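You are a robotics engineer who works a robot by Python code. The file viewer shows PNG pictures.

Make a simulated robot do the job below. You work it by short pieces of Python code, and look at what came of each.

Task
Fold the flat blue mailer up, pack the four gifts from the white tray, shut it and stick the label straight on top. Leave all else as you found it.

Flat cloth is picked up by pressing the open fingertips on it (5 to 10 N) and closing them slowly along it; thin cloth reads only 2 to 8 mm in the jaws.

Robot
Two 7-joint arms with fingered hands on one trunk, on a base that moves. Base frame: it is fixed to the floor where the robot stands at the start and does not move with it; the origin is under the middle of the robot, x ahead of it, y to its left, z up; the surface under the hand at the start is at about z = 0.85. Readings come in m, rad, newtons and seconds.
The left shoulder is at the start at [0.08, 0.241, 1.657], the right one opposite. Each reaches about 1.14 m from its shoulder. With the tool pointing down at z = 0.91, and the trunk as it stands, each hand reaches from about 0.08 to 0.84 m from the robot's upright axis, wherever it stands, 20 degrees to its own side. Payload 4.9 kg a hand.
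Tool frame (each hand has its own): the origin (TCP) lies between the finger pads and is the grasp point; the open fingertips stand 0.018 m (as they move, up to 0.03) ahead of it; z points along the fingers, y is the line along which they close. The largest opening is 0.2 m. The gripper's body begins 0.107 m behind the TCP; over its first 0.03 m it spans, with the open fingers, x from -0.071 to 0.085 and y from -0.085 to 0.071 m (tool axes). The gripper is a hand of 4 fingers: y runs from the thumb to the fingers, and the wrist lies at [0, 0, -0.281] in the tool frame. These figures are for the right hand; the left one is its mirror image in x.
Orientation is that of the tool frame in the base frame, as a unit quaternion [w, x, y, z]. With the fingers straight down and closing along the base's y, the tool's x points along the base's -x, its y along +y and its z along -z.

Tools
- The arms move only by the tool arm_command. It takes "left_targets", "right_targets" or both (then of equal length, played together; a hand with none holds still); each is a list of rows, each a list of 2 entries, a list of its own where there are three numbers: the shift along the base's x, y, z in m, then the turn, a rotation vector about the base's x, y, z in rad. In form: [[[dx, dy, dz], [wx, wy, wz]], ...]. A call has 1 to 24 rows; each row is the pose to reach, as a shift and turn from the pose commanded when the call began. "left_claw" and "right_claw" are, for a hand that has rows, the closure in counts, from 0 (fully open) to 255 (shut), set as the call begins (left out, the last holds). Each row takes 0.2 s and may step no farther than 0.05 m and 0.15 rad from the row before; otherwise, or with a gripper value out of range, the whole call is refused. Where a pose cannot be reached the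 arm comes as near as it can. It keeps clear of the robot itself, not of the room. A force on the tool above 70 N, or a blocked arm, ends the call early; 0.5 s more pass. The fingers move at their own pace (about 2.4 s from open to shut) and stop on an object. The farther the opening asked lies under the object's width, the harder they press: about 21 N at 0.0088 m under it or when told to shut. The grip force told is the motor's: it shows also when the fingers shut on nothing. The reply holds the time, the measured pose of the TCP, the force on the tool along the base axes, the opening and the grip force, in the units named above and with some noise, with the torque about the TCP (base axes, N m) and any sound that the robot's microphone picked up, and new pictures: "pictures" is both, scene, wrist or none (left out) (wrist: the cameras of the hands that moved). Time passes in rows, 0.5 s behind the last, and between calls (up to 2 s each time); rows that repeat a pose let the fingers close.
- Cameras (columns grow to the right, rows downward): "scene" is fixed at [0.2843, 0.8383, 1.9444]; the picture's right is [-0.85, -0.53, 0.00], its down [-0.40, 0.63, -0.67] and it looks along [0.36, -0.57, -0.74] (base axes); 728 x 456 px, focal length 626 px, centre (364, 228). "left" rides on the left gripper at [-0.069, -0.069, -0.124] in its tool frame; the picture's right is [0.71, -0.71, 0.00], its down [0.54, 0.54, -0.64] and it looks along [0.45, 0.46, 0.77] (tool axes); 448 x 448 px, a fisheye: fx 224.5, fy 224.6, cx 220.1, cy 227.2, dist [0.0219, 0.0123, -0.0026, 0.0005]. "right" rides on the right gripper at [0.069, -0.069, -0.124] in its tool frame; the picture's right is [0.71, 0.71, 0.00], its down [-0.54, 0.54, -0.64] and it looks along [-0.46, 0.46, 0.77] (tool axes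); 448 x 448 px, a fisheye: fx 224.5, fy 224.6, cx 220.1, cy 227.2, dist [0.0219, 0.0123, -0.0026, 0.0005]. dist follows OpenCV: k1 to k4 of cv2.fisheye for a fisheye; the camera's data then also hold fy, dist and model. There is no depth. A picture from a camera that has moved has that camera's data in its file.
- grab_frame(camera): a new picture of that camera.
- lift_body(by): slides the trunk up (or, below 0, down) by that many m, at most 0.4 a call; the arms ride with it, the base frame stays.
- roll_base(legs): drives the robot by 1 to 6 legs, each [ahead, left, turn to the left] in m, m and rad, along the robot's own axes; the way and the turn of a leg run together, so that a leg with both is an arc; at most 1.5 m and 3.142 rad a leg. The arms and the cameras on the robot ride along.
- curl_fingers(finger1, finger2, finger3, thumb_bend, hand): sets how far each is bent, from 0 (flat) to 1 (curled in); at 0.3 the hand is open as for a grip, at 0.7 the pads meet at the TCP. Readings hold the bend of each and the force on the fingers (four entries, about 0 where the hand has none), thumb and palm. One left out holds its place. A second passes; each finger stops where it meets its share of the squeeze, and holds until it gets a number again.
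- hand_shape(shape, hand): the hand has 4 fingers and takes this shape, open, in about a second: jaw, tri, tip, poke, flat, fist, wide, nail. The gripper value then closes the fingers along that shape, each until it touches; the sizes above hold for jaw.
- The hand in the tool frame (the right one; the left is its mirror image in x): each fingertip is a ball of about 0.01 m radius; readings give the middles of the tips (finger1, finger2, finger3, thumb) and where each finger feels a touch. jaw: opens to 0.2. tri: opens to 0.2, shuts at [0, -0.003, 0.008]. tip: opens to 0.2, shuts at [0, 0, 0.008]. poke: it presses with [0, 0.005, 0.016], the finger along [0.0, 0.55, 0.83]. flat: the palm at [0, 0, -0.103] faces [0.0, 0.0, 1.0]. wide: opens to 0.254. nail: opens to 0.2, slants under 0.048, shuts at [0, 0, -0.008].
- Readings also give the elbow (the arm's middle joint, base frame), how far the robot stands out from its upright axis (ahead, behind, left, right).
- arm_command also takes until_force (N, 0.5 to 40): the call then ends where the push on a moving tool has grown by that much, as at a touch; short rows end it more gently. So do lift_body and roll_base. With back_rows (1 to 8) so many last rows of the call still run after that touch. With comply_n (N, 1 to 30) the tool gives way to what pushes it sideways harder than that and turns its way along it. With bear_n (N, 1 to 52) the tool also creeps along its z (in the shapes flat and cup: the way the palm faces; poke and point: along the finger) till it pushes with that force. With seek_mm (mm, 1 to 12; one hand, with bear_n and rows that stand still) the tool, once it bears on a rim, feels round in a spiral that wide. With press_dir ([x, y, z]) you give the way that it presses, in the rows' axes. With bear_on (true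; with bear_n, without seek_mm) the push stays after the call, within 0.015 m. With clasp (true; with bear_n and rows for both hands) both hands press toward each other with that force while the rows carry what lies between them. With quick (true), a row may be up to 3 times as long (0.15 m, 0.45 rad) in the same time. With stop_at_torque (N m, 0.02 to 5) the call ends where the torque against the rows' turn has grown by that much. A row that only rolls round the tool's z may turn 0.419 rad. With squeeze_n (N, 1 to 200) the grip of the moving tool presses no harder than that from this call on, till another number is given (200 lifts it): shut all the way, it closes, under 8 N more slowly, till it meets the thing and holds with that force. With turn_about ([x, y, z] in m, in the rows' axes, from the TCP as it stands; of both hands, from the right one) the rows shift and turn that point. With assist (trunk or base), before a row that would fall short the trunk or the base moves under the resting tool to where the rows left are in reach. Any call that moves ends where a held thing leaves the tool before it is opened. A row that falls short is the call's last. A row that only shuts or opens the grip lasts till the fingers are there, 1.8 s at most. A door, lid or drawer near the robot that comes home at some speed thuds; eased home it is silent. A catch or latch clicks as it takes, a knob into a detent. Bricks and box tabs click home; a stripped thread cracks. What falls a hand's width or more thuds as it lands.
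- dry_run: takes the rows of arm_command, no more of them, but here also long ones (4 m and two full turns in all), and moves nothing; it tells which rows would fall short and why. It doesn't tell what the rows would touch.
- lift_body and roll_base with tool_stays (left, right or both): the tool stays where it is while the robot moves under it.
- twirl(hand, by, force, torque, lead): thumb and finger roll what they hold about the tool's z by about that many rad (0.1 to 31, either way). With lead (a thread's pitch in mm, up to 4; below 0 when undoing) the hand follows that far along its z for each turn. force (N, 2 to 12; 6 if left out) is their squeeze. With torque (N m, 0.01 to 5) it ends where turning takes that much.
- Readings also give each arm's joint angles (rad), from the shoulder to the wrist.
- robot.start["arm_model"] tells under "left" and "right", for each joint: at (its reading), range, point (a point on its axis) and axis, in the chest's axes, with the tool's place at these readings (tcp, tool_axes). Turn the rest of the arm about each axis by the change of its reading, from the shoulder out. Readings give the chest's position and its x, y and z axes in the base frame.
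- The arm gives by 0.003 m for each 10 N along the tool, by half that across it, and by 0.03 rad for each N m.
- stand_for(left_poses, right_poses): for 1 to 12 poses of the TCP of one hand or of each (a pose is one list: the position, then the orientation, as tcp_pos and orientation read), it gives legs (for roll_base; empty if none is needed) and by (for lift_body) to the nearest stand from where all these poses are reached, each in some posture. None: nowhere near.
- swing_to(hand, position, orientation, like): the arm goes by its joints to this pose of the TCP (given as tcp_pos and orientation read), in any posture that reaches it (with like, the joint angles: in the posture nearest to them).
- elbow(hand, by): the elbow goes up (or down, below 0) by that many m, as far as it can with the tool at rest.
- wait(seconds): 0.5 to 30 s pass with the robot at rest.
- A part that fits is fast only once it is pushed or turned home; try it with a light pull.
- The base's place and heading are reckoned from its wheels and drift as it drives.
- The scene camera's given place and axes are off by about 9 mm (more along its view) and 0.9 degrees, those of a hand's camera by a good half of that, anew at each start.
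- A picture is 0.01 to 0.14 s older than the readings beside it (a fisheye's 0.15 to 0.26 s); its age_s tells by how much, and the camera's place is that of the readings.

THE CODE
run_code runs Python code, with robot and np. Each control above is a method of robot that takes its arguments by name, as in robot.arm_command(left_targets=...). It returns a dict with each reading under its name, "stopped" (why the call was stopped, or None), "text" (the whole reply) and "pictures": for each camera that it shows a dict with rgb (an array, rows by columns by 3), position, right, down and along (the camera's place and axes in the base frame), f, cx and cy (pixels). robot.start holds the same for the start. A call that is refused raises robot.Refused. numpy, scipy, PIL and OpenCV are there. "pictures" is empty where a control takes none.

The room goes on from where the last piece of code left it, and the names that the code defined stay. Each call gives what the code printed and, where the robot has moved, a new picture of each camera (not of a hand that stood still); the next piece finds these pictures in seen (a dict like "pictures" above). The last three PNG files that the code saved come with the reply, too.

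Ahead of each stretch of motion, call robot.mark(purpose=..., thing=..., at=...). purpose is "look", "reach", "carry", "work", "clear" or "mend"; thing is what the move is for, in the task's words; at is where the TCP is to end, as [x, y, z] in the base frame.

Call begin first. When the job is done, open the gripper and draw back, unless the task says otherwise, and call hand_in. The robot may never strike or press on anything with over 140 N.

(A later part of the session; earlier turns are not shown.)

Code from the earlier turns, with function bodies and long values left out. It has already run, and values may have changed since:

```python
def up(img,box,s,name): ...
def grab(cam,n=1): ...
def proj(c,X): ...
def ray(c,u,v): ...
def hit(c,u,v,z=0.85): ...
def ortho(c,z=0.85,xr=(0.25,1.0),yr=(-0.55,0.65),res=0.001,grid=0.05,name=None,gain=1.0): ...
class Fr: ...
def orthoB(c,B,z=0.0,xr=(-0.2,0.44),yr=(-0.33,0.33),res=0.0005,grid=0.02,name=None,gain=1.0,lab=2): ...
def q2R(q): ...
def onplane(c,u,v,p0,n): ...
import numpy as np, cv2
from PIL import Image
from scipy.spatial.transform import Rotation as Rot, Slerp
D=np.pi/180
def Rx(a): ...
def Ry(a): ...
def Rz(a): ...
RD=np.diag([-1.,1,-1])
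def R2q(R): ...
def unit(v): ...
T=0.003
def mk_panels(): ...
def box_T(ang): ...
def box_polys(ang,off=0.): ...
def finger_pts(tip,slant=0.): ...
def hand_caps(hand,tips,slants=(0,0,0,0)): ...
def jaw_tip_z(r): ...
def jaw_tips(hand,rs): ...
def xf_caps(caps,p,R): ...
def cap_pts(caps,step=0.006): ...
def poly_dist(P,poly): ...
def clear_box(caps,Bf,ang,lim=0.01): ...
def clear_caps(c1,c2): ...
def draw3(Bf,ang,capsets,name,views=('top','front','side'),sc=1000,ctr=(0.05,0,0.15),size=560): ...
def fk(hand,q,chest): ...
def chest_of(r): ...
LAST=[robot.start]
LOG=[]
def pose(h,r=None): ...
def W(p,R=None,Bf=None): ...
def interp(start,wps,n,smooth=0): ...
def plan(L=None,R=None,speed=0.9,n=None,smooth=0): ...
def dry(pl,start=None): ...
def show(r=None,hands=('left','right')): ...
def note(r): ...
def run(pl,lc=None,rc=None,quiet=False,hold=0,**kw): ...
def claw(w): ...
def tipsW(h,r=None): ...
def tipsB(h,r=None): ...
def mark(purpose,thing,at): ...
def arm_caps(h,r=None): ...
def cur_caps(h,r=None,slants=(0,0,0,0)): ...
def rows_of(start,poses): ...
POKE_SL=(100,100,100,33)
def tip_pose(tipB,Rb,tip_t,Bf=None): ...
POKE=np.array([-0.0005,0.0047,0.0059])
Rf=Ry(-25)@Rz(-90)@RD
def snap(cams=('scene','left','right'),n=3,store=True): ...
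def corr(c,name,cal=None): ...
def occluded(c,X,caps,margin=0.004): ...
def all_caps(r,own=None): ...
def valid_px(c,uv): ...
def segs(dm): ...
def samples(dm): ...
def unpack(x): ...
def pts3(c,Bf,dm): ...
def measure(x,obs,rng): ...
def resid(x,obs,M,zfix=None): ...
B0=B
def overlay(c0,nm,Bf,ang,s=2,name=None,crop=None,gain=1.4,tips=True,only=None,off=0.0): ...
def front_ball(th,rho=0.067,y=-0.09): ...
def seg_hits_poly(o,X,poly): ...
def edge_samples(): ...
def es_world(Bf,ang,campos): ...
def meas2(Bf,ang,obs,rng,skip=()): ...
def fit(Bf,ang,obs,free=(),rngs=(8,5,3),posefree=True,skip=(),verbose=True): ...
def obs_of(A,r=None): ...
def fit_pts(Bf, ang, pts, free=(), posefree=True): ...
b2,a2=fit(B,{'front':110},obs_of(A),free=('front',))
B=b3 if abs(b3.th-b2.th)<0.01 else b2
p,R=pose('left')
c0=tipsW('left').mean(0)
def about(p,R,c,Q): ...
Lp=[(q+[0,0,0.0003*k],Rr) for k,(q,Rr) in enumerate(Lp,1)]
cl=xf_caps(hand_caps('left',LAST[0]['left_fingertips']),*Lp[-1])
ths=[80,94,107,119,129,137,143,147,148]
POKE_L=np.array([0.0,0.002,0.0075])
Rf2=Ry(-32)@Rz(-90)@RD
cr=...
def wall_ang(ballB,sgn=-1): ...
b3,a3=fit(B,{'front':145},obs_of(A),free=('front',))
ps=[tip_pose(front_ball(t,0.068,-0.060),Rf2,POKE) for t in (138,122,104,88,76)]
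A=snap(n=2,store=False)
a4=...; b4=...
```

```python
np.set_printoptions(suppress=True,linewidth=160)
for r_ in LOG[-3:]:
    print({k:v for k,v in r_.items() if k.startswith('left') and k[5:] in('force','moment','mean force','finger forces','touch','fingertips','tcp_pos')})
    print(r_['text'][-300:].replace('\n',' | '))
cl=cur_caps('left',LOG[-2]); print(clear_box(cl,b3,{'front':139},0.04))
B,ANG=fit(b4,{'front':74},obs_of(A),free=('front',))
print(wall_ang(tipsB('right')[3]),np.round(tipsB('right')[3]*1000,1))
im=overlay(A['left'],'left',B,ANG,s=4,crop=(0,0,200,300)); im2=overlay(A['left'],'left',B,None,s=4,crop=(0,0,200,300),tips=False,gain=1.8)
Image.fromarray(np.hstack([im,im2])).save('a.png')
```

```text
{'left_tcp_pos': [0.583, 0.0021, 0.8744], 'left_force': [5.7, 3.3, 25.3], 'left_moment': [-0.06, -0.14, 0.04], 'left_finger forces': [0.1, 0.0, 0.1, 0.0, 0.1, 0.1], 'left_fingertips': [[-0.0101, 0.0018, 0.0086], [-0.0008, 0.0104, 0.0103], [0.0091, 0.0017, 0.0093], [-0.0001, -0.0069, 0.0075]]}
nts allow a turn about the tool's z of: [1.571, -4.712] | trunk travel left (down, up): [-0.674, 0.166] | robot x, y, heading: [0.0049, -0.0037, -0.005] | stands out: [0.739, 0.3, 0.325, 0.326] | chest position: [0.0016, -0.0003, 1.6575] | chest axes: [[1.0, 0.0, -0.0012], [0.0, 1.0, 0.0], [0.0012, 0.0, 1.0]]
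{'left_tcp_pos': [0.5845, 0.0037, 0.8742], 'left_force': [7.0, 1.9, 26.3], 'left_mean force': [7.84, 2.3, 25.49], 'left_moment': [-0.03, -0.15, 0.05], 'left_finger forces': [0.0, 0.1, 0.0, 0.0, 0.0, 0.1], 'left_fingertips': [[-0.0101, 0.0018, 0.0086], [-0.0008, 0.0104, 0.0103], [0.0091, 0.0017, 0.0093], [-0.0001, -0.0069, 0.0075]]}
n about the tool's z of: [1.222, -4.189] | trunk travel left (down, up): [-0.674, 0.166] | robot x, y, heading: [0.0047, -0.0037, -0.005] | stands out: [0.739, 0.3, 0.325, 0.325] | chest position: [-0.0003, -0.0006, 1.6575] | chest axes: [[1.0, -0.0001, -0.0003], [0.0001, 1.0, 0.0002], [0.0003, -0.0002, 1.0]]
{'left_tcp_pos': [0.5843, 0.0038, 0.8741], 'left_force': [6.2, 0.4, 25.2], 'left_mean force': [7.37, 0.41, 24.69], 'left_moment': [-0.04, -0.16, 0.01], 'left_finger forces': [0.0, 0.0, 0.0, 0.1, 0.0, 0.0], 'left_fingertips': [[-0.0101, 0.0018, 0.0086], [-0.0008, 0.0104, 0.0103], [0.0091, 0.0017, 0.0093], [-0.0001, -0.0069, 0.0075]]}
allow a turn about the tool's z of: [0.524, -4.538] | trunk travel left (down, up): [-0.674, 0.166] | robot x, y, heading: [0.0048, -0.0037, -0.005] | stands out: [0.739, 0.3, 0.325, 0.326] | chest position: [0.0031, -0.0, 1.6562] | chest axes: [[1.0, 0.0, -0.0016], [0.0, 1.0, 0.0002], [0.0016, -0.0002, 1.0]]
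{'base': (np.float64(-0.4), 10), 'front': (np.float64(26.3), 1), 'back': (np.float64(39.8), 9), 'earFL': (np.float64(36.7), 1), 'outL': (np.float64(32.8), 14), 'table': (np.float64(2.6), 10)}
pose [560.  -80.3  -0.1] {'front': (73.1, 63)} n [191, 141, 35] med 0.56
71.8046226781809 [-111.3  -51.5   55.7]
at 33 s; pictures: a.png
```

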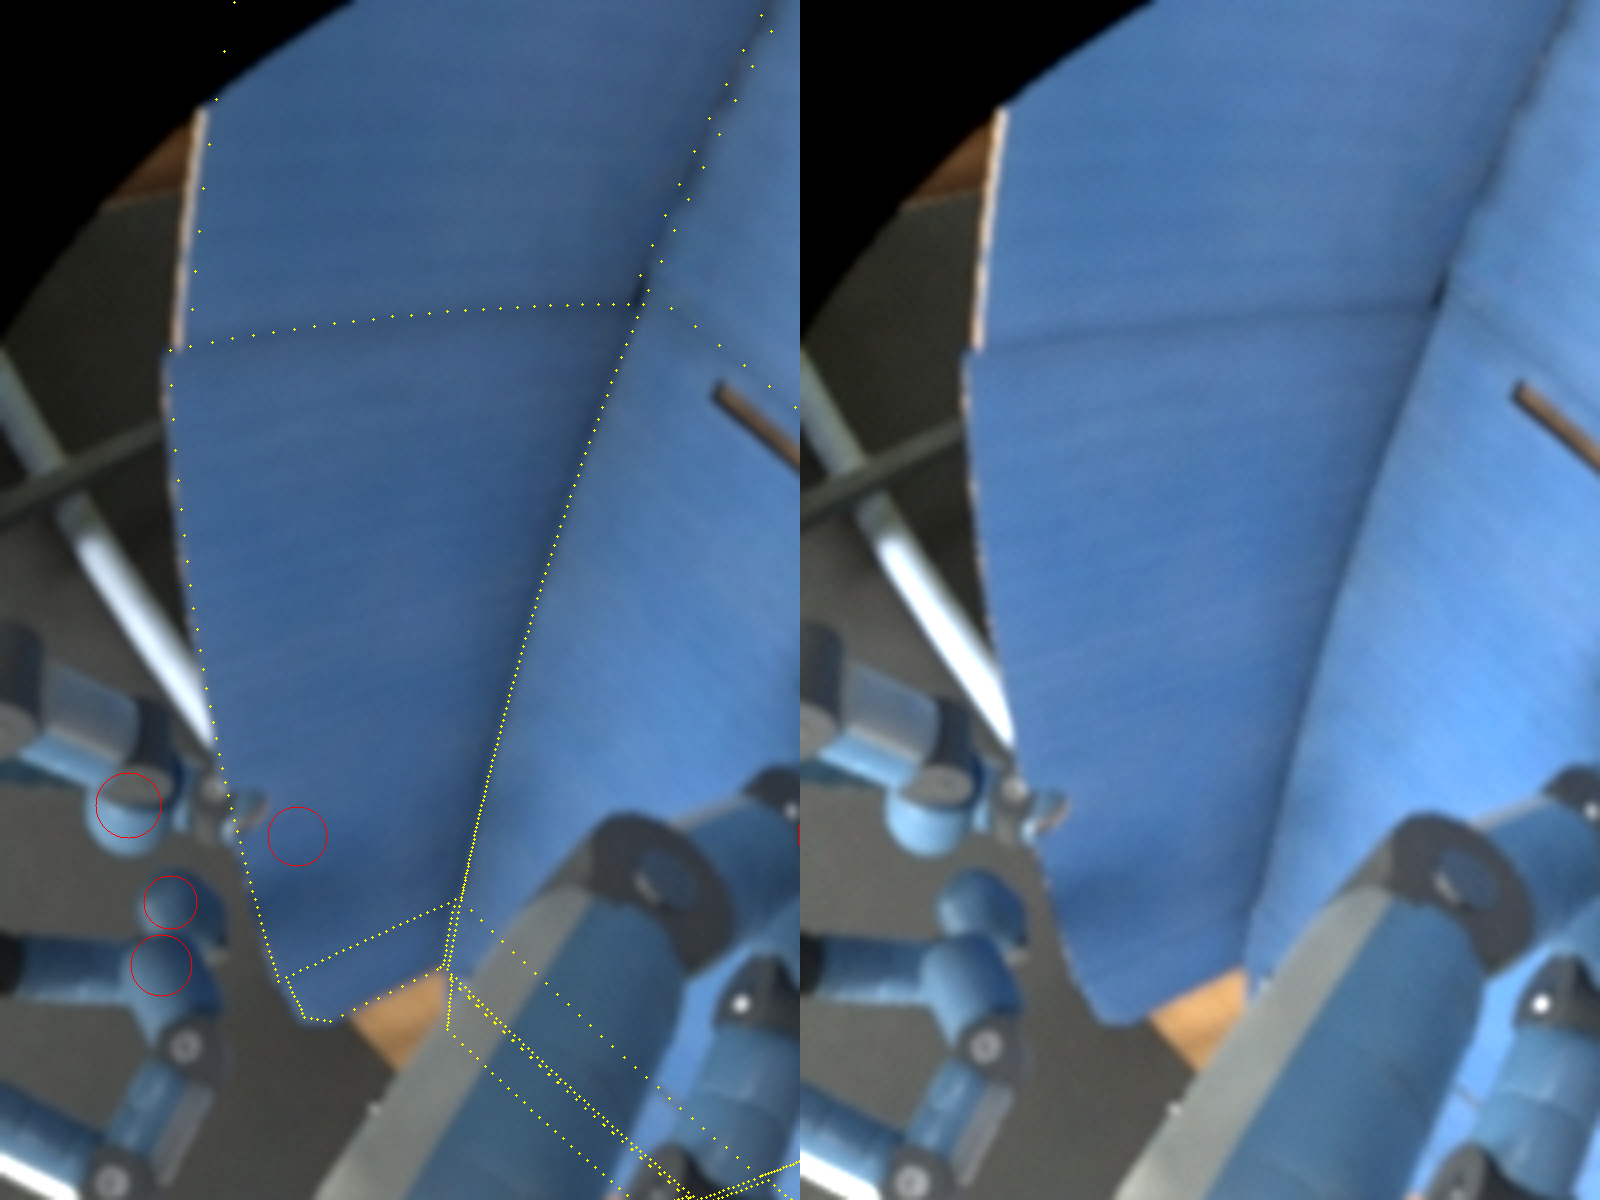

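```python
ANG={'front':72}
def hand_R(az,tilt,roll):
    # wrist lies toward azimuth az (deg, box frame) from the tips; roll = yaw of the upright hand
    ax=np.array([-np.sin(az*D),np.cos(az*D),0]); return Rot.from_rotvec(ax*tilt*D).as_matrix()@Rz(roll)@RD
shutL=jaw_tips('left',0.01); HC=hand_caps('left',shutL,(8,8,8,8))
def rest_pose(xy,Rb,tips,z=T):
    t=np.array(tips)@Rb.T; k=t[:,2].argmin(); return np.array([xy[0]-t[k,0],xy[1]-t[k,1],z+0.01-t[k,2]])
P_,Rr_,I_=cap_pts(HC)
pol=[box_polys({'front':72,'back':b}) for b in(137,)]
out=[]
for x_ in(-0.065,-0.05,-0.035):
  for y_ in(0.10,0.12):
    for az in(80,90,100,110,120,135):
      for tilt in(35,42,50,57):
        for roll in range(0,360,15):
            Rb=hand_R(az,tilt,roll); p=rest_pose((x_,y_),Rb,shutL); Pl=P_@Rb.T+p
            d1=min((poly_dist(Pl,pol[0][n])-Rr_).min() for n in('back','lid','tuck','dustL','earBL'))
            d2=min((poly_dist(Pl,pol[0][n])-Rr_).min() for n in('front','earFL'))
            d3=(Pl[:,2]-Rr_)[(I_%4!=2)|(I_>15)].min()
            out.append((min(d1,d2+0.004),d1,d2,d3,x_,y_,az,tilt,roll))
out=np.array(out); out=out[np.argsort(-out[:,0])]
for t in(35,42,50,57): print(np.round(out[out[:,7]==t][:5],3))
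```

```text
[[ -0.013  -0.013  -0.009   0.018  -0.05    0.12  135.     35.    270.   ]
 [ -0.013  -0.013  -0.009   0.018  -0.05    0.12  135.     35.    180.   ]
 [ -0.013  -0.013  -0.009   0.018  -0.05    0.12  135.     35.     90.   ]
 [ -0.014  -0.014   0.037   0.018  -0.035   0.12   80.     35.    210.   ]
 [ -0.014  -0.014   0.037   0.018  -0.035   0.12   80.     35.    300.   ]]
[[ -0.008  -0.008  -0.01    0.016  -0.065   0.12  135.     42.      0.   ]
 [ -0.009  -0.009  -0.01    0.016  -0.065   0.1   135.     42.      0.   ]
 [ -0.011  -0.011   0.026   0.015  -0.035   0.12   80.     42.    180.   ]
 [ -0.011  -0.011   0.026   0.015  -0.035   0.12   80.     42.     90.   ]
 [ -0.011  -0.011   0.026   0.015  -0.035   0.12   80.     42.    270.   ]]
[[ -0.005  -0.004  -0.009   0.013  -0.065   0.12  135.     50.    300.   ]
 [ -0.005  -0.004  -0.009   0.013  -0.065   0.12  135.     50.     30.   ]
 [ -0.005  -0.004  -0.009   0.013  -0.065   0.12  135.     50.    210.   ]
 [ -0.005  -0.004  -0.009   0.013  -0.065   0.12  135.     50.    120.   ]
 [ -0.005   0.003  -0.009   0.013  -0.065   0.12  135.     50.    150.   ]]
[[ -0.004  -0.002  -0.008  -0.007  -0.065   0.1   120.     57.    165.   ]
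 [ -0.004   0.003  -0.008  -0.007  -0.065   0.12  120.     57.    165.   ]
 [ -0.005   0.003  -0.009   0.011  -0.05    0.12  135.     57.     75.   ]
 [ -0.005   0.003  -0.009  -0.003  -0.05    0.12  135.     57.    165.   ]
 [ -0.005   0.003  -0.009   0.011  -0.05    0.12  135.     57.    345.   ]]
at 33 s; pictures: none, as the robot has not moved
```

```python
TB=Fr(*B0.w([-0.1535,0,0])[:2],B0.th,B0.o[2])   # table frame: origin on the front edge
Bt=Fr(*TB.w([0.030,-0.02,0])[:2],TB.th,TB.o[2])
print(Bt.o,Bt.th/D)
HOLD2=[0.045,0.01,0.045,0.01]
tipsL2=jaw_tips('left',HOLD2)
RLw=hand_R(90,20,180)
mid=(tipsL2[0]+tipsL2[2])/2
def holdpose(xy,z,Bf): return W(np.array([xy[0],xy[1],T+0.01+z])-RLw@mid,RLw,Bf)
p,R=pose('left'); pr,Rr=pose('right')
Lwp=[(p+[0,0.004,0.03],R),holdpose((0.0,0.19),0.05,B),holdpose((-0.015,0.258),0.02,B)]
RRh=hand_R(-90,25,0)
Rwp=[(pr+[-0.025,-0.01,0.035],Rr),W([-0.06,-0.17,0.16],hand_R(-150,22,-62)),tip_pose([0.36,-0.17,0.11],RRh,POKE,Bt)]
pl=plan(L=Lwp,R=Rwp,smooth=2); print(len(pl['left'])); dry(pl)
for i in range(0,len(pl['left']),2):
    cl=xf_caps(hand_caps('left',shutL),*pl['left'][i]); cr=xf_caps(hand_caps('right',LAST[0]['right_fingertips'],POKE_SL),*pl['right'][i])
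    print(i,clear_box(cl,B,ANG,0.015),clear_box(cr,B,ANG,0.015),clear_caps(cl,cr)[0])
```

```text
[ 0.40846923 -0.06029699  0.85101723] -13.107433755817837
12
every row is in reach
left fingertips at the last pose, as now bent (base frame): [[0.528, 0.178, 0.882], [0.537, 0.169, 0.884], [0.547, 0.178, 0.881], [0.539, 0.187, 0.88]]
right fingertips at the last pose, as now bent (base frame): [[0.679, -0.323, 1.001], [0.719, -0.3, 1.014], [0.745, -0.338, 1.001], [0.717, -0.311, 0.958]]
0 {'base': (np.float64(14.9), 14)} {'front': (np.float64(2.0), 14)} 164.1
2 {} {} 187.9
4 {} {} 232.1
6 {} {} 283.3
8 {} {} 343.2
10 {} {} 402.8
at 33 s; pictures: scene
```

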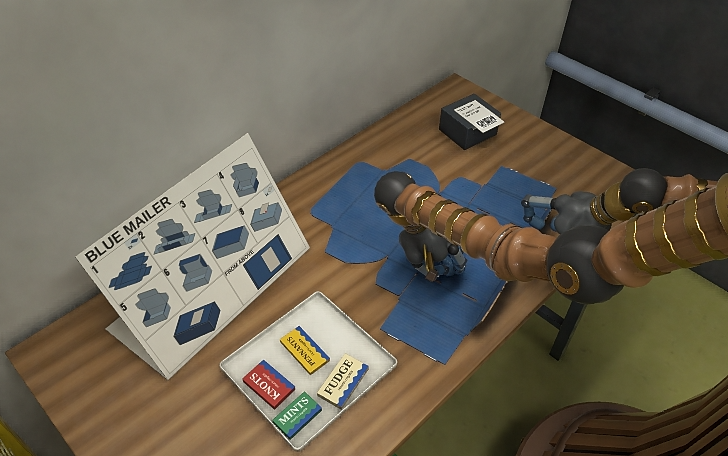

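```python
Lwp=[(p+[0,0.004,0.03],R),holdpose((0.0,0.19),0.05,B),holdpose((-0.015,0.258),0.026,B)]
Rwp=[(pr+[-0.035,-0.01,0.03],Rr),W([-0.07,-0.17,0.16],hand_R(-150,22,-62)),tip_pose([0.36,-0.17,0.11],RRh,POKE,Bt)]
pl=plan(L=Lwp,R=Rwp,smooth=1,speed=0.8)
mark('reach','lid and left wing of the mailer',pl['left'][-1][0])
r=run(pl)
r=note(robot.curl_fingers(finger1=0.56,finger3=0.56,finger2=0.68,thumb_bend=0.68,hand='left')); show(r,('left',)); print(r['left_fingertips'],r['left_bend'])
A=snap(n=3,store=False)
B,ANG=fit(B,ANG,obs_of(A),free=('front',))
print(np.round(tipsB('left')*1000,1))
```

```text
t 36.5 stopped None ["left joints allow a turn about the tool's z of: [1.222, -4.538]", "right joints allow a turn about the tool's z of: [5.411, -1.222]"]
  left p [-21.3 264.   45.7] z [-0.01 -0.34 -0.94] y [-0.   -0.94  0.34] F [ 0.1 -0.2 -0.5] w 0.0 ff [0.1, 0.1, 0.1, 0.0, 0.0, 0.0] q [0.23, 0.016, -0.152, 1.538, 0.344, -1.593, -1.656]
  right p [ 155.5 -233.7  113.3] z [ 0.1   0.41 -0.91] y [0.21 0.88 0.42] F [-0.5  0.5  0.3] w 0.0 ff [0.1, 0.0, 0.0, 0.0, 0.0, 0.1] q [-0.021, 0.457, 0.527, 1.145, 0.201, -1.642, -1.78]
t 37.7 stopped None []
  left p [-21.8 264.   45.8] z [-0.01 -0.34 -0.94] y [-0.   -0.94  0.34] F [1.8 0.2 0. ] w 0.0127 ff [0.1, 0.1, 0.1, 0.0, 0.0, 0.0] q [0.23, 0.016, -0.152, 1.538, 0.344, -1.593, -1.656]
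    {'left_mean force': [-0.07, 0.03, -0.22]}
[[-0.0226, 0.0001, 0.0102], [0.0001, 0.0147, 0.0081], [0.0225, -0.0001, 0.0097], [0.0001, -0.015, 0.0072]] [0.64, 0.68, 0.64, 0.68]
pose [560.1 -78.2  -0. ] {'front': (75.2, 14)} n [229, 77, 113] med 0.59
[[-44.3 258.5  36.5]
 [-21.6 245.3  43.1]
 [  0.8 258.5  36.3]
 [-21.5 273.6  33.9]]
at 38 s; pictures: scene, right, left
```

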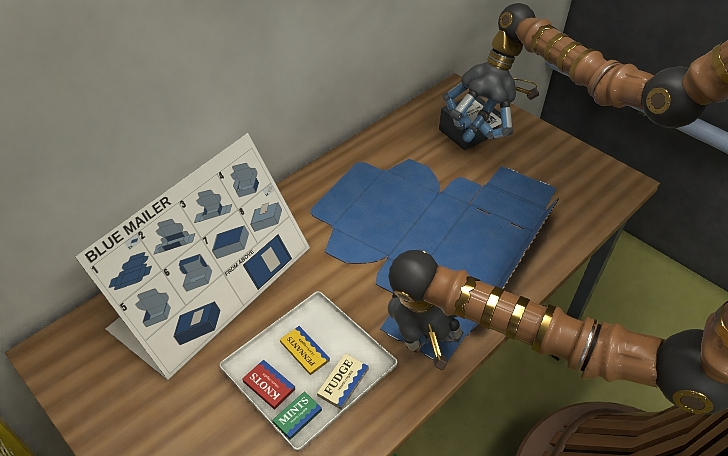

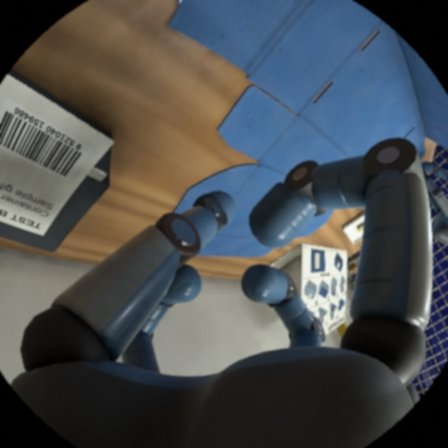

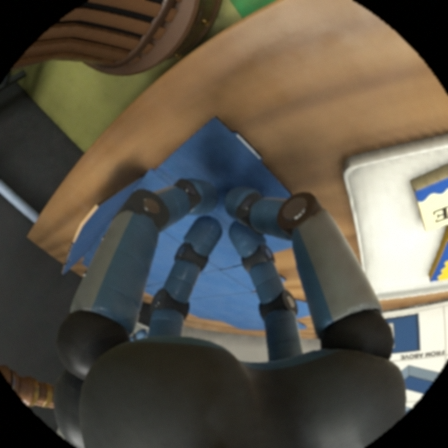

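```python
VIEWS={'label':[A['right']],'tray':[A['left']],'scene':[A['scene']]}
mark('reach','left wing of the mailer',holdpose((-0.015,0.258),0.0,B)[0])
r=run(plan(L=[holdpose((-0.015,0.258),0.008,B)],n=2))
print(r['left_fingertips'],r['left_bend']); print(np.round(tipsB('left')*1000,1))
```

```text
t 38.7 stopped None ["left joints allow a turn about the tool's z of: [1.222, -4.538]"]
  left p [-14.3 261.9  35.5] z [-0.   -0.34 -0.94] y [-0.   -0.94  0.34] F [-0.2 -0.7  0.6] w 0.026 ff [0.1, 0.0, 0.1, 0.0, 0.1, 0.1] q [0.23, 0.028, -0.15, 1.506, 0.349, -1.562, -1.66]
[[-0.0375, 0.001, 0.0083], [0.0001, 0.0147, 0.0081], [0.0378, -0.0012, 0.0084], [0.0001, -0.015, 0.0072]] [0.59, 0.68, 0.59, 0.68]
[[-51.8 258.2  28.1]
 [-14.2 245.3  32.8]
 [ 23.5 260.1  27. ]
 [-14.2 273.5  23.6]]
at 39 s; pictures: scene, left
```

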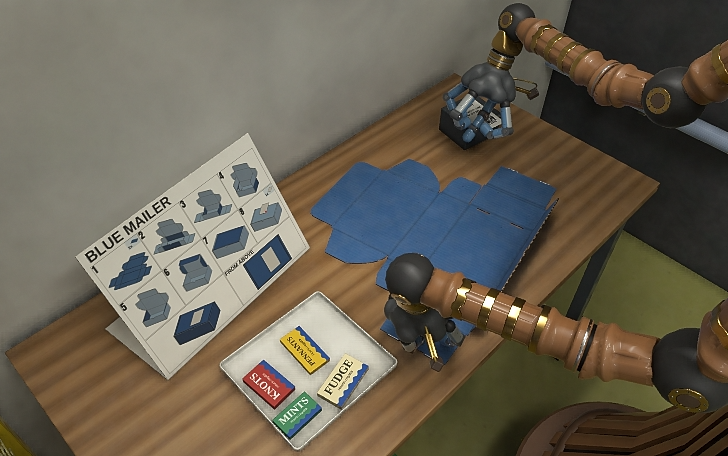

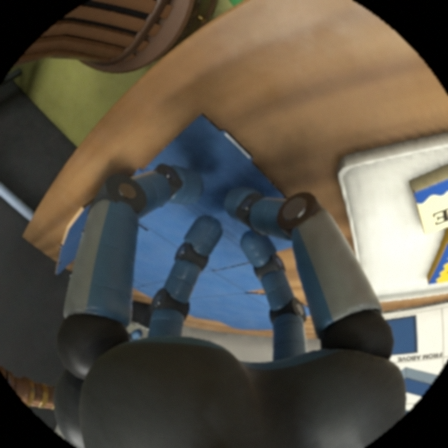

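```python
def jaw_tip_z(r): return 0.008
r=note(robot.curl_fingers(finger2=0.8,thumb_bend=0.85,hand='left')); print(r['left_fingertips'],r['left_bend']); print(np.round(tipsB('left')*1000,1))
```

```text
[[-0.0447, 0.0, 0.0076], [-0.0002, 0.013, 0.0049], [0.0446, 0.0006, 0.0082], [0.0002, -0.0001, 0.0019]] [0.56, 0.7, 0.56, 0.77]
[[-59.  259.3  28.4]
 [-14.5 248.   35.2]
 [ 30.3 258.5  27.7]
 [-14.1 261.3  33.6]]
at 40 s; pictures: scene, left
```

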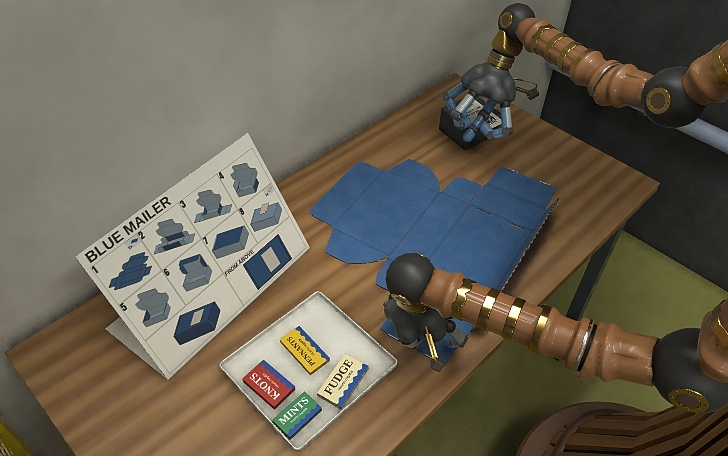

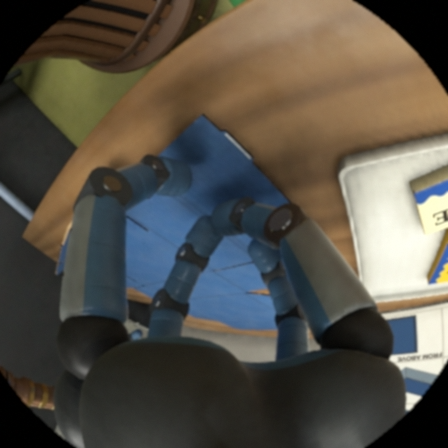

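```python
p,R=pose('left')
mark('reach','left wing of the mailer',p+[0,0,-0.015])
r=run(plan(L=[(p+[0,0,-0.02],R)],n=4),until_force=3); print(np.round(tipsB('left')*1000,1))
p,R=pose('left'); pb,Rb=B.l(p),B.R.T@R
def ease(n): t=np.linspace(0,1,n+1)[1:]; return t*t*(3-2*t)
ps=[(p,R)]*2
for s in ease(12):
    F=Fr(*(B.o[:2]*(1-s)+Bt.o[:2]*s),B.th*(1-s)+Bt.th*s,B.o[2]); ps.append(W(pb,Rb,F))
dry({'left':ps})
mark('carry','flat mailer to the table edge',ps[-1][0])
r=run({'left':ps},hold=1,bear_n=9,bear_on=True,press_dir=[0,0,-1])
A=snap(n=3,store=False)
B,ANG=fit(Bt,{'front':72},obs_of(A),free=('front',),rngs=(14,9,5,3))
print(np.round(tipsB('left')*1000,1),np.round(TB.l(B.o)*1000,1))
overlay(A['scene'],'scene',B,ANG,s=3,crop=(330,130,680,420),name='a.png');
```

```text
t 41.5 stopped stopped in row 4 (left hand): the force on the tool changed by as much as was asked; the commanded pose now lies on the row's line, as far along as the tool got ["left joints allow a turn about the tool's z of: [1.222, -4.538]", "stopped in row 4 (left hand): the force on the tool changed by as much as was asked; the commanded pose now lies on the row's line, as far along as the tool got"]
  left p [-14.4 264.7  23. ] z [-0.   -0.34 -0.94] y [-0.   -0.94  0.34] F [-0.6  0.1  2.6] w 0.0301 ff [0.5, 0.0, 1.7, 0.0, 0.0, 0.0] q [0.23, 0.033, -0.148, 1.464, 0.351, -1.529, -1.674]
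    {'left_touch': [[-0.0432, -0.006, 0.0197], None, [0.0429, -0.0064, 0.0197], None]}
[[-59.1 262.2  15.9]
 [-14.3 247.8  24.3]
 [ 30.7 261.7  15.8]
 [-14.3 262.2  22. ]]
every row is in reach
left fingertips at the last pose, as now bent (base frame): [[0.409, 0.207, 0.866], [0.45, 0.183, 0.875], [0.497, 0.186, 0.866], [0.453, 0.197, 0.872]]
t 43.6 stopped stopped in row 9 (left hand): the held thing left the tool; the commanded pose is now the measured one ["left joints allow a turn about the tool's z of: [1.222, -4.712]", 'stopped in row 9 (left hand): the held thing left the tool; the commanded pose is now the measured one']
  left p [-48.5 272.7  21.8] z [-0.02 -0.34 -0.94] y [-0.09 -0.94  0.34] F [-2.3  1.9  5.2] w 0.0314 ff [0.1, 0.0, 5.5, 0.0, 0.0, 0.0] q [0.244, -0.035, -0.127, 1.536, 0.342, -1.555, -1.791]
    {'left_touch': [None, None, [0.0392, -0.0091, 0.0177], None]}
pose [414.9 -63.2 -11.4] {'front': (39.6, 2)} n [44, 21, 10] med 1.02
[[ -1.7 264.   13.1]
 [ 45.6 255.2  22.4]
 [ 84.5 276.6  14.8]
 [ 44.3 269.4  20.8]] [ 36.9 -21.4   0. ]
at 44 s; pictures: scene, left, a.png
```

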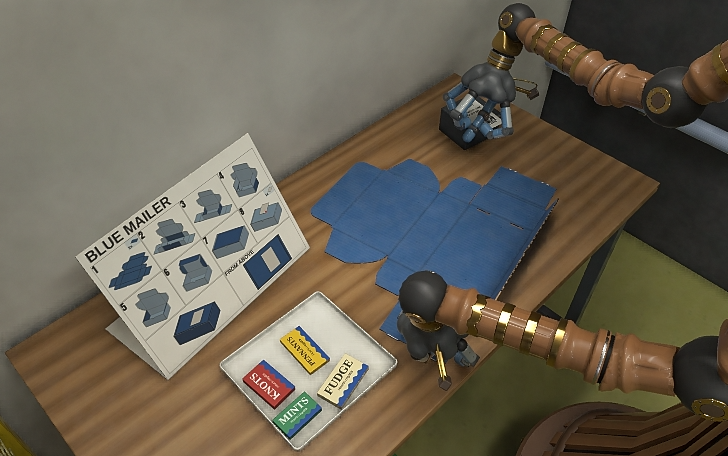

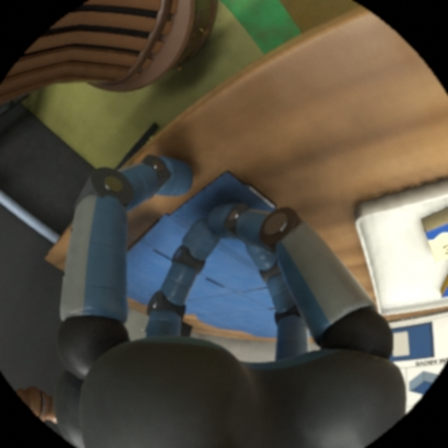

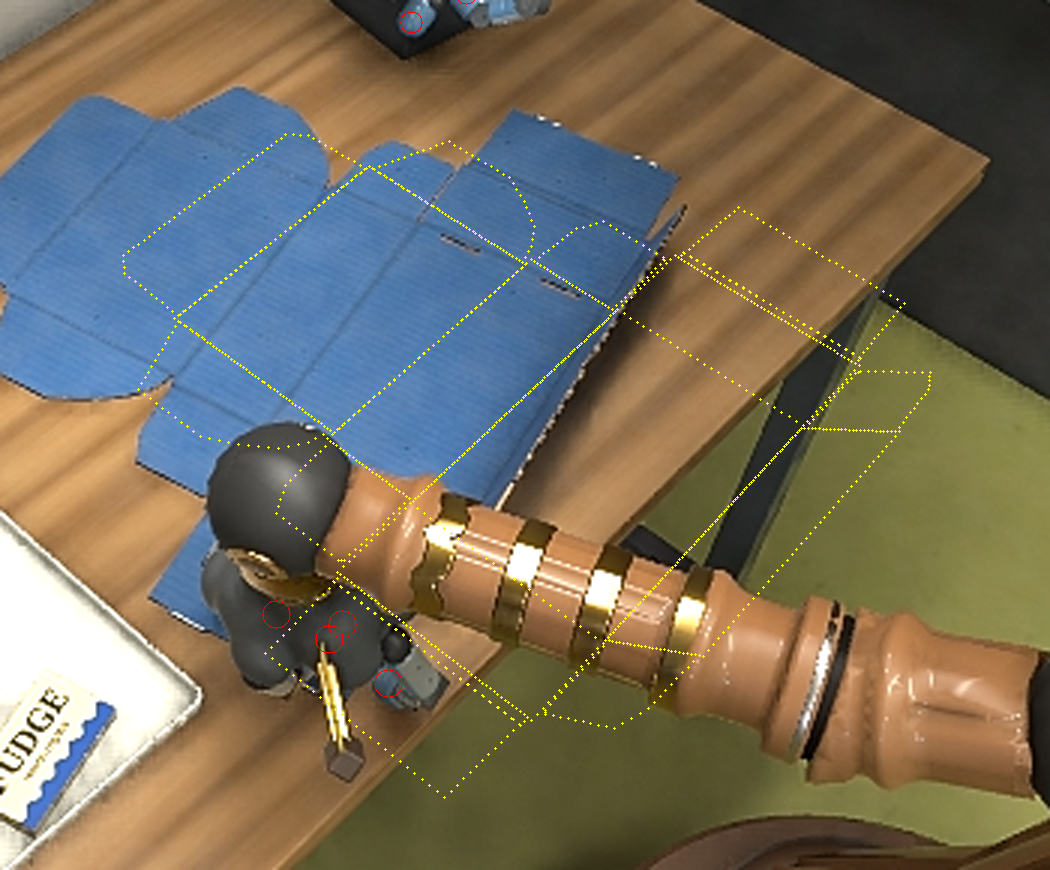

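```python
B,ANG=fit(Fr(0.5601,-0.0782,0,B.o[2]),{'front':72},obs_of(A),free=('front',),rngs=(9,5,3))
ANG={'front':72}
def lerpF(F0,F1,s): return Fr(*(F0.o[:2]*(1-s)+F1.o[:2]*s),F0.th*(1-s)+F1.th*s,F0.o[2])
mid=np.array([0,0,0.008])
def holdpose(xy,z,Bf): return W(np.array([xy[0],xy[1],T+0.0125+z])-RLw@mid,RLw,Bf)
RRp=hand_R(-90,12,0)
p,R=pose('left')
Lwp=[(p+[0,0,0.02],R),holdpose((-0.015,0.258),0.02,Bt)]
Rwp=[tip_pose([0.03,-0.11,0.115],RRp,POKE),tip_pose([-0.05,-0.062,0.085],RRp,POKE),tip_pose([-0.075,-0.06,0.056],RRp,POKE)]
pl=plan(L=Lwp,R=Rwp,smooth=1,speed=0.85); print(len(pl['left'])); dry(pl)
c0=np.array([-0.081,-0.06,0.056]); c1=np.array([-0.0935,-0.06,0.056])
pull=[tip_pose(c0+(c1-c0)*s,RRp,POKE) for s in(0.5,1)]+[tip_pose(c1,RRp,POKE,lerpF(B,Bt,s)) for s in np.linspace(0,1,11)[1:]]
cl=xf_caps(hand_caps('left',LAST[0]['left_fingertips']),*pl['left'][-1])
for q,F in((pl['right'][-1],B),(pull[1],B),(pull[-1],Bt)):
    cr=xf_caps(hand_caps('right',LAST[0]['right_fingertips'],POKE_SL),*q); print(clear_box(cr,F,{'front':68},0.02),clear_box(cl,F,{'front':68},0.03),clear_caps(cl,cr)[0])
dry({'right':pl['right']+pull});
```

```text
pose [560.5 -77.7  -0.2] {'front': (73.7, 21)} n [265, 65, 111] med 0.64
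8
every row is in reach
left fingertips at the last pose, as now bent (base frame): [[0.407, 0.202, 0.885], [0.448, 0.178, 0.894], [0.492, 0.186, 0.885], [0.452, 0.192, 0.892]]
right fingertips at the last pose, as now bent (base frame): [[0.45, -0.152, 0.951], [0.485, -0.119, 0.957], [0.518, -0.153, 0.951], [0.484, -0.143, 0.905]]
{'front': (np.float64(10.4), 2)} {'inL': (np.float64(21.9), 10), 'table': (np.float64(24.6), 2)} 218.5
{'front': (np.float64(-3.9), 14)} {'inL': (np.float64(21.9), 10), 'table': (np.float64(24.6), 2)} 216.1
{'front': (np.float64(-3.9), 14)} {'inL': (np.float64(21.6), 2), 'table': (np.float64(24.6), 2)} 214.7
every row is in reach
right fingertips at the last pose, as now bent (base frame): [[0.267, -0.104, 0.951], [0.307, -0.08, 0.957], [0.333, -0.12, 0.951], [0.302, -0.103, 0.905]]
at 44 s; pictures: scene
```

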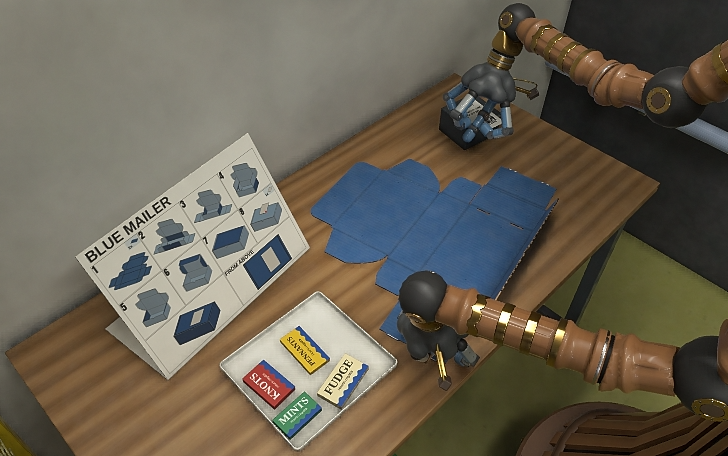

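```python
c1=np.array([-0.0895,-0.06,0.056])
mark('mend','flat mailer to the table edge',pl['right'][-1][0])
r=run(pl,quiet=True)
pull=[tip_pose([-0.084,-0.06,0.056],RRp,POKE)]+[tip_pose(c1,RRp,POKE,lerpF(B,Bt,s)) for s in (0.03,0.1,0.2,0.3,0.4,0.5,0.58,0.63)]
mark('carry','flat mailer to the table edge',pull[-1][0])
r=run({'right':pull})
A=snap(n=3,store=False)
Bprev=B
B,a_=fit(lerpF(B,Bt,0.63),{'front':68},obs_of(A),free=('front',),rngs=(20,14,9,5,3))
print(np.round(tipsB('right')[3]*1000,1),np.round(TB.l(B.o)*1000,1), lerpF(Bprev,Bt,0.63).o,lerpF(Bprev,Bt,0.63).th/D)
overlay(A['scene'],'scene',B,a_,s=3,crop=(330,130,680,420),name='a.png');
```

```text
t 48.6 stopped None ["right joints allow a turn about the tool's z of: [2.443, -2.618]"]
  right p [-196.   -44.9   62.1] z [ 0.02  0.21 -0.98] y [0.14 0.97 0.21] F [ 0.5 -0.7  1. ] w 0.0 ff [0.0, 0.2, 0.0, 0.1, 0.5, 0.1] q [-0.431, -0.389, 0.136, 1.96, 0.241, -1.487, -1.131]
    {'right_touch': [None, None, None, [0.0058, -0.0002, 0.0192]]}
pose [492.5 -72.5  -8.3] {'front': (43.3, 14)} n [233, 85, 146] med 0.43
[-119.9  -65.9   54.5] [114.6 -12.8   0. ] [ 0.46472807 -0.06673828  0.85101723] -8.336969550711238
at 49 s; pictures: scene, right, left, a.png
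```

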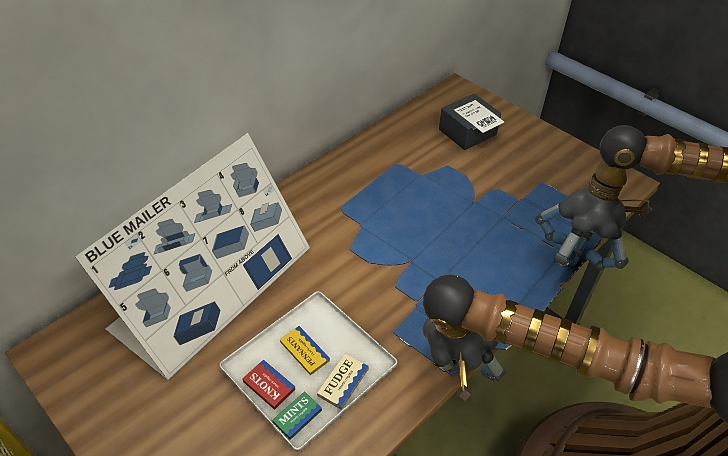

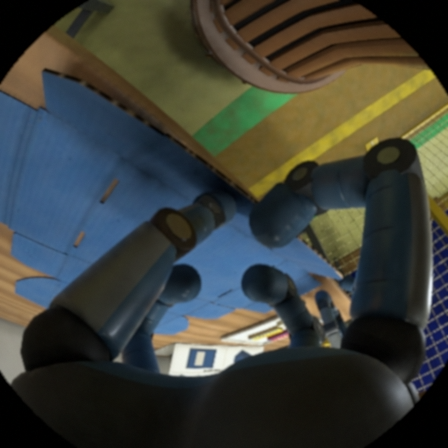

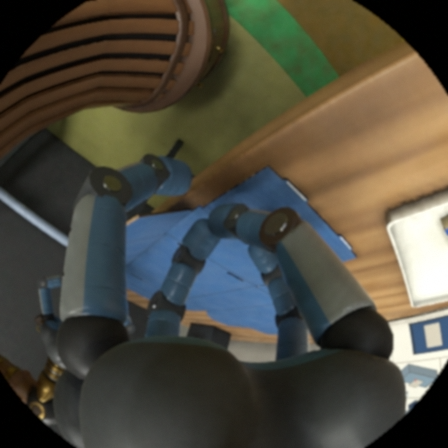

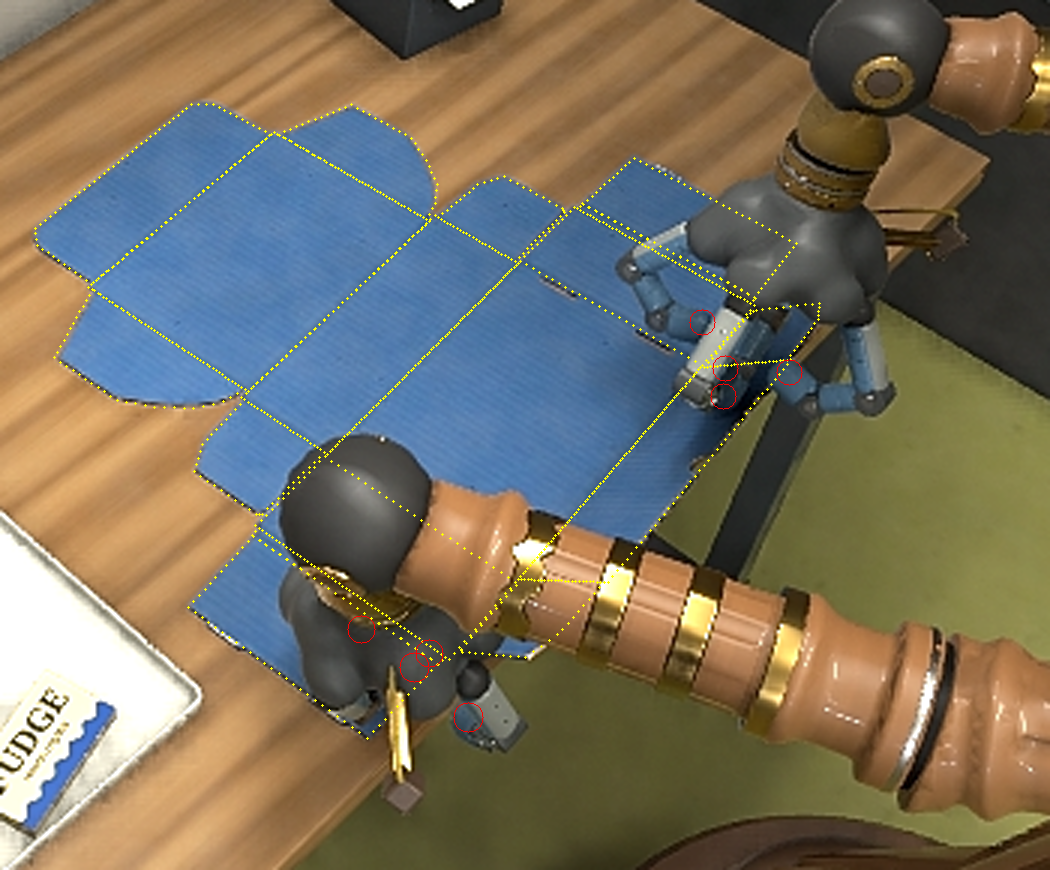

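```python
c2=tipsB('right')[3]; p,R=pose('right'); pb,Rb=B.l(p),B.R.T@R
pull=[W(pb,Rb,lerpF(B,Bt,s)) for s in (0.08,0.22,0.38,0.54,0.7,0.84,0.95,1.0)]
dry({'right':pull})
mark('carry','flat mailer to the table edge',pull[-1][0])
r=run({'right':pull},hold=2)
A=snap(n=3,store=False)
B,a_=fit(Bt,{'front':43},obs_of(A),free=('front',),rngs=(20,14,9,5,3))
print(np.round(tipsB('right')[3]*1000,1),np.round(TB.l(B.o)*1000,1))
overlay(A['scene'],'scene',B,a_,s=3,crop=(330,130,680,420),name='a.png');
```

```text
every row is in reach
right fingertips at the last pose, as now bent (base frame): [[0.243, -0.098, 0.95], [0.284, -0.073, 0.956], [0.309, -0.113, 0.95], [0.278, -0.096, 0.904]]
t 51.7 stopped None ["right joints allow a turn about the tool's z of: [1.396, -2.967]"]
  right p [-209.4  -56.2   60.2] z [ 0.01  0.2  -0.98] y [0.08 0.98 0.2 ] F [0.7 0.1 0.7] w 0.0 ff [0.0, 0.0, 0.0, 0.0, 1.1, 0.0] q [-0.421, -0.565, -0.012, 2.066, 0.159, -1.379, -0.932]
    {'right_mean force': [0.36, 0.05, 0.78], 'right_touch': [None, None, None, [0.0057, -0.0003, 0.0189]]}
pose [419.  -74.3 -15.7] {'front': (37.1, 24)} n [198, 75, 148] med 0.6
[-130.   -58.3   53.3] [ 43.5 -31.3   0. ]
at 52 s; pictures: scene, right, a.png
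```

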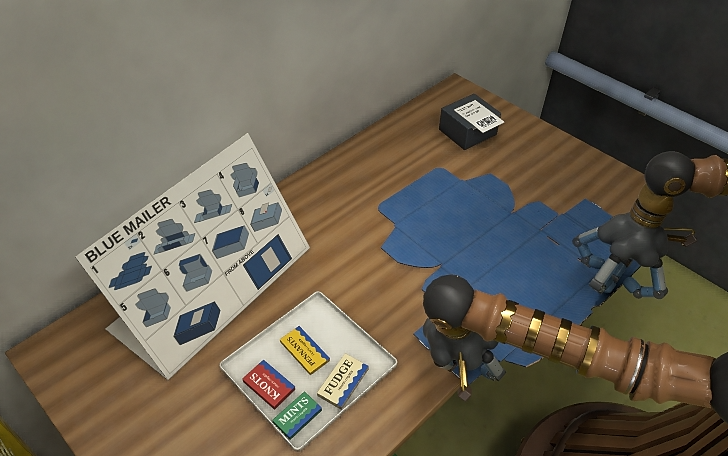

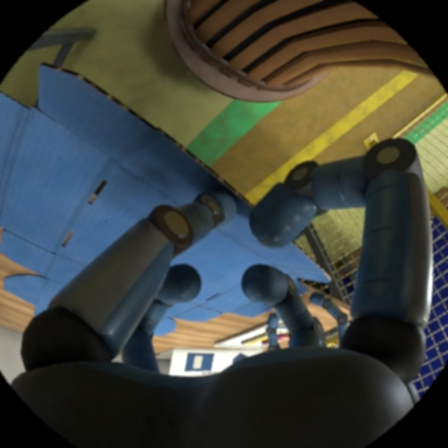

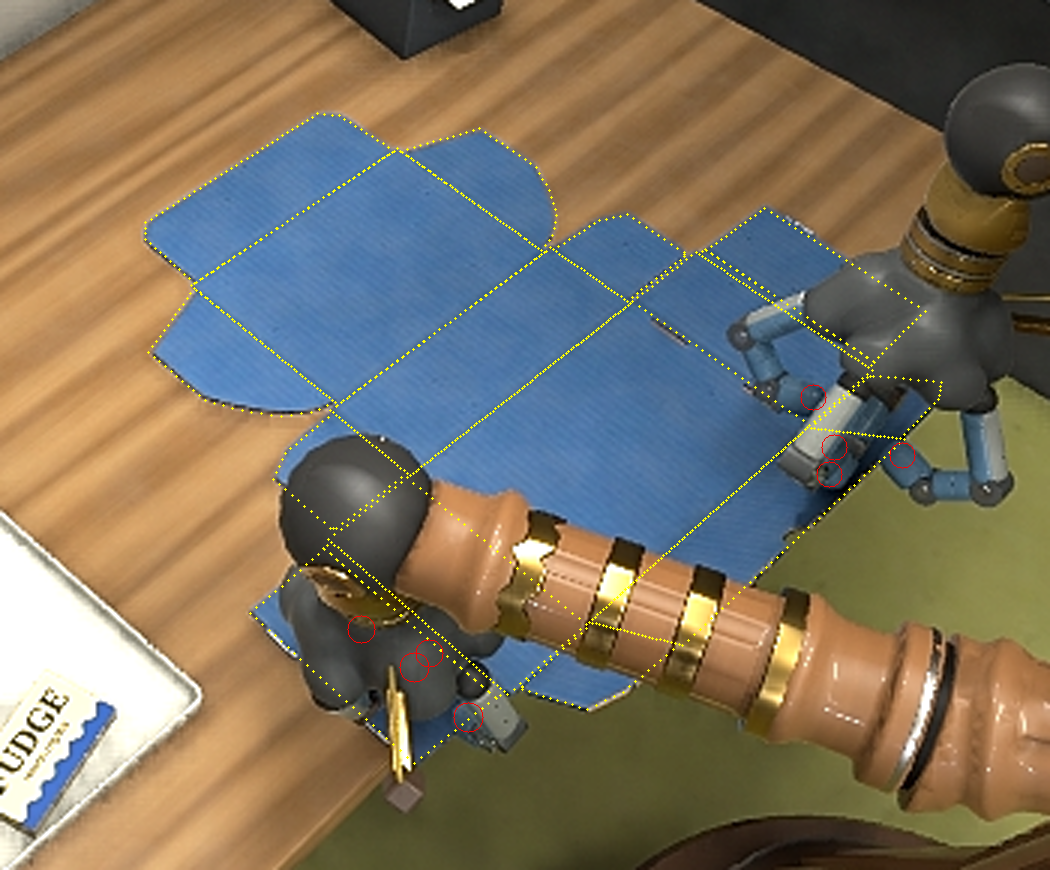

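```python
p,R=pose('right')
Rwp=[(p+B.R@[0.05,0,0.02],R),tip_pose([0.05,-0.10,0.11],RRp,POKE),tip_pose([0.365,-0.16,0.10],RRh,POKE)]
pl=plan(R=Rwp,smooth=1,speed=0.9); dry(pl)
mark('reach','lid of the mailer',pl['right'][-1][0])
r=run(pl)
A=snap(n=3,store=False); VIEWS['label'].append(A['right']); VIEWS['scene'].append(A['scene'])
for t in(40,55,70): b_,a_=fit(B,{'front':t},obs_of(A),free=('front',),rngs=(9,5,3))
B=b_
print(np.round(tipsB('left')*1000,1),np.round(TB.l(B.o)*1000,1))
orthoB(corr(A['left'],'left'),B,xr=(-0.14,0.1),yr=(0.12,0.42),res=0.0003,grid=0.01,name='a.png',gain=1.4);
```

```text
every row is in reach
right fingertips at the last pose, as now bent (base frame): [[0.688, -0.34, 0.99], [0.729, -0.319, 1.004], [0.753, -0.358, 0.99], [0.726, -0.33, 0.949]]
t 54.8 stopped None ["right joints allow a turn about the tool's z of: [5.411, -1.222]"]
  right p [ 362.5 -168.5  102.5] z [ 0.    0.42 -0.91] y [-0.    0.91  0.42] F [0.3 0.2 0.5] w 0.0 ff [0.1, 0.1, 0.1, 0.0, 0.1, 0.0] q [0.026, 0.482, 0.524, 1.079, 0.197, -1.592, -1.791]
pose [417.6 -74.7 -15.4] {'front': (50.7, 1)} n [231, 63, 68] med 0.51
pose [417.8 -74.1 -15.5] {'front': (57.6, 9)} n [248, 60, 68] med 0.44
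pose [417.7 -74.3 -15.5] {'front': (70.0, 0)} n [222, 60, 68] med 0.44
[[-84.7 263.7  34.3]
 [-39.3 251.2  41.9]
 [  4.7 267.2  34.5]
 [-39.8 265.5  40.3]] [ 42.2 -31.6   0. ]
at 55 s; pictures: scene, right, a.png
```

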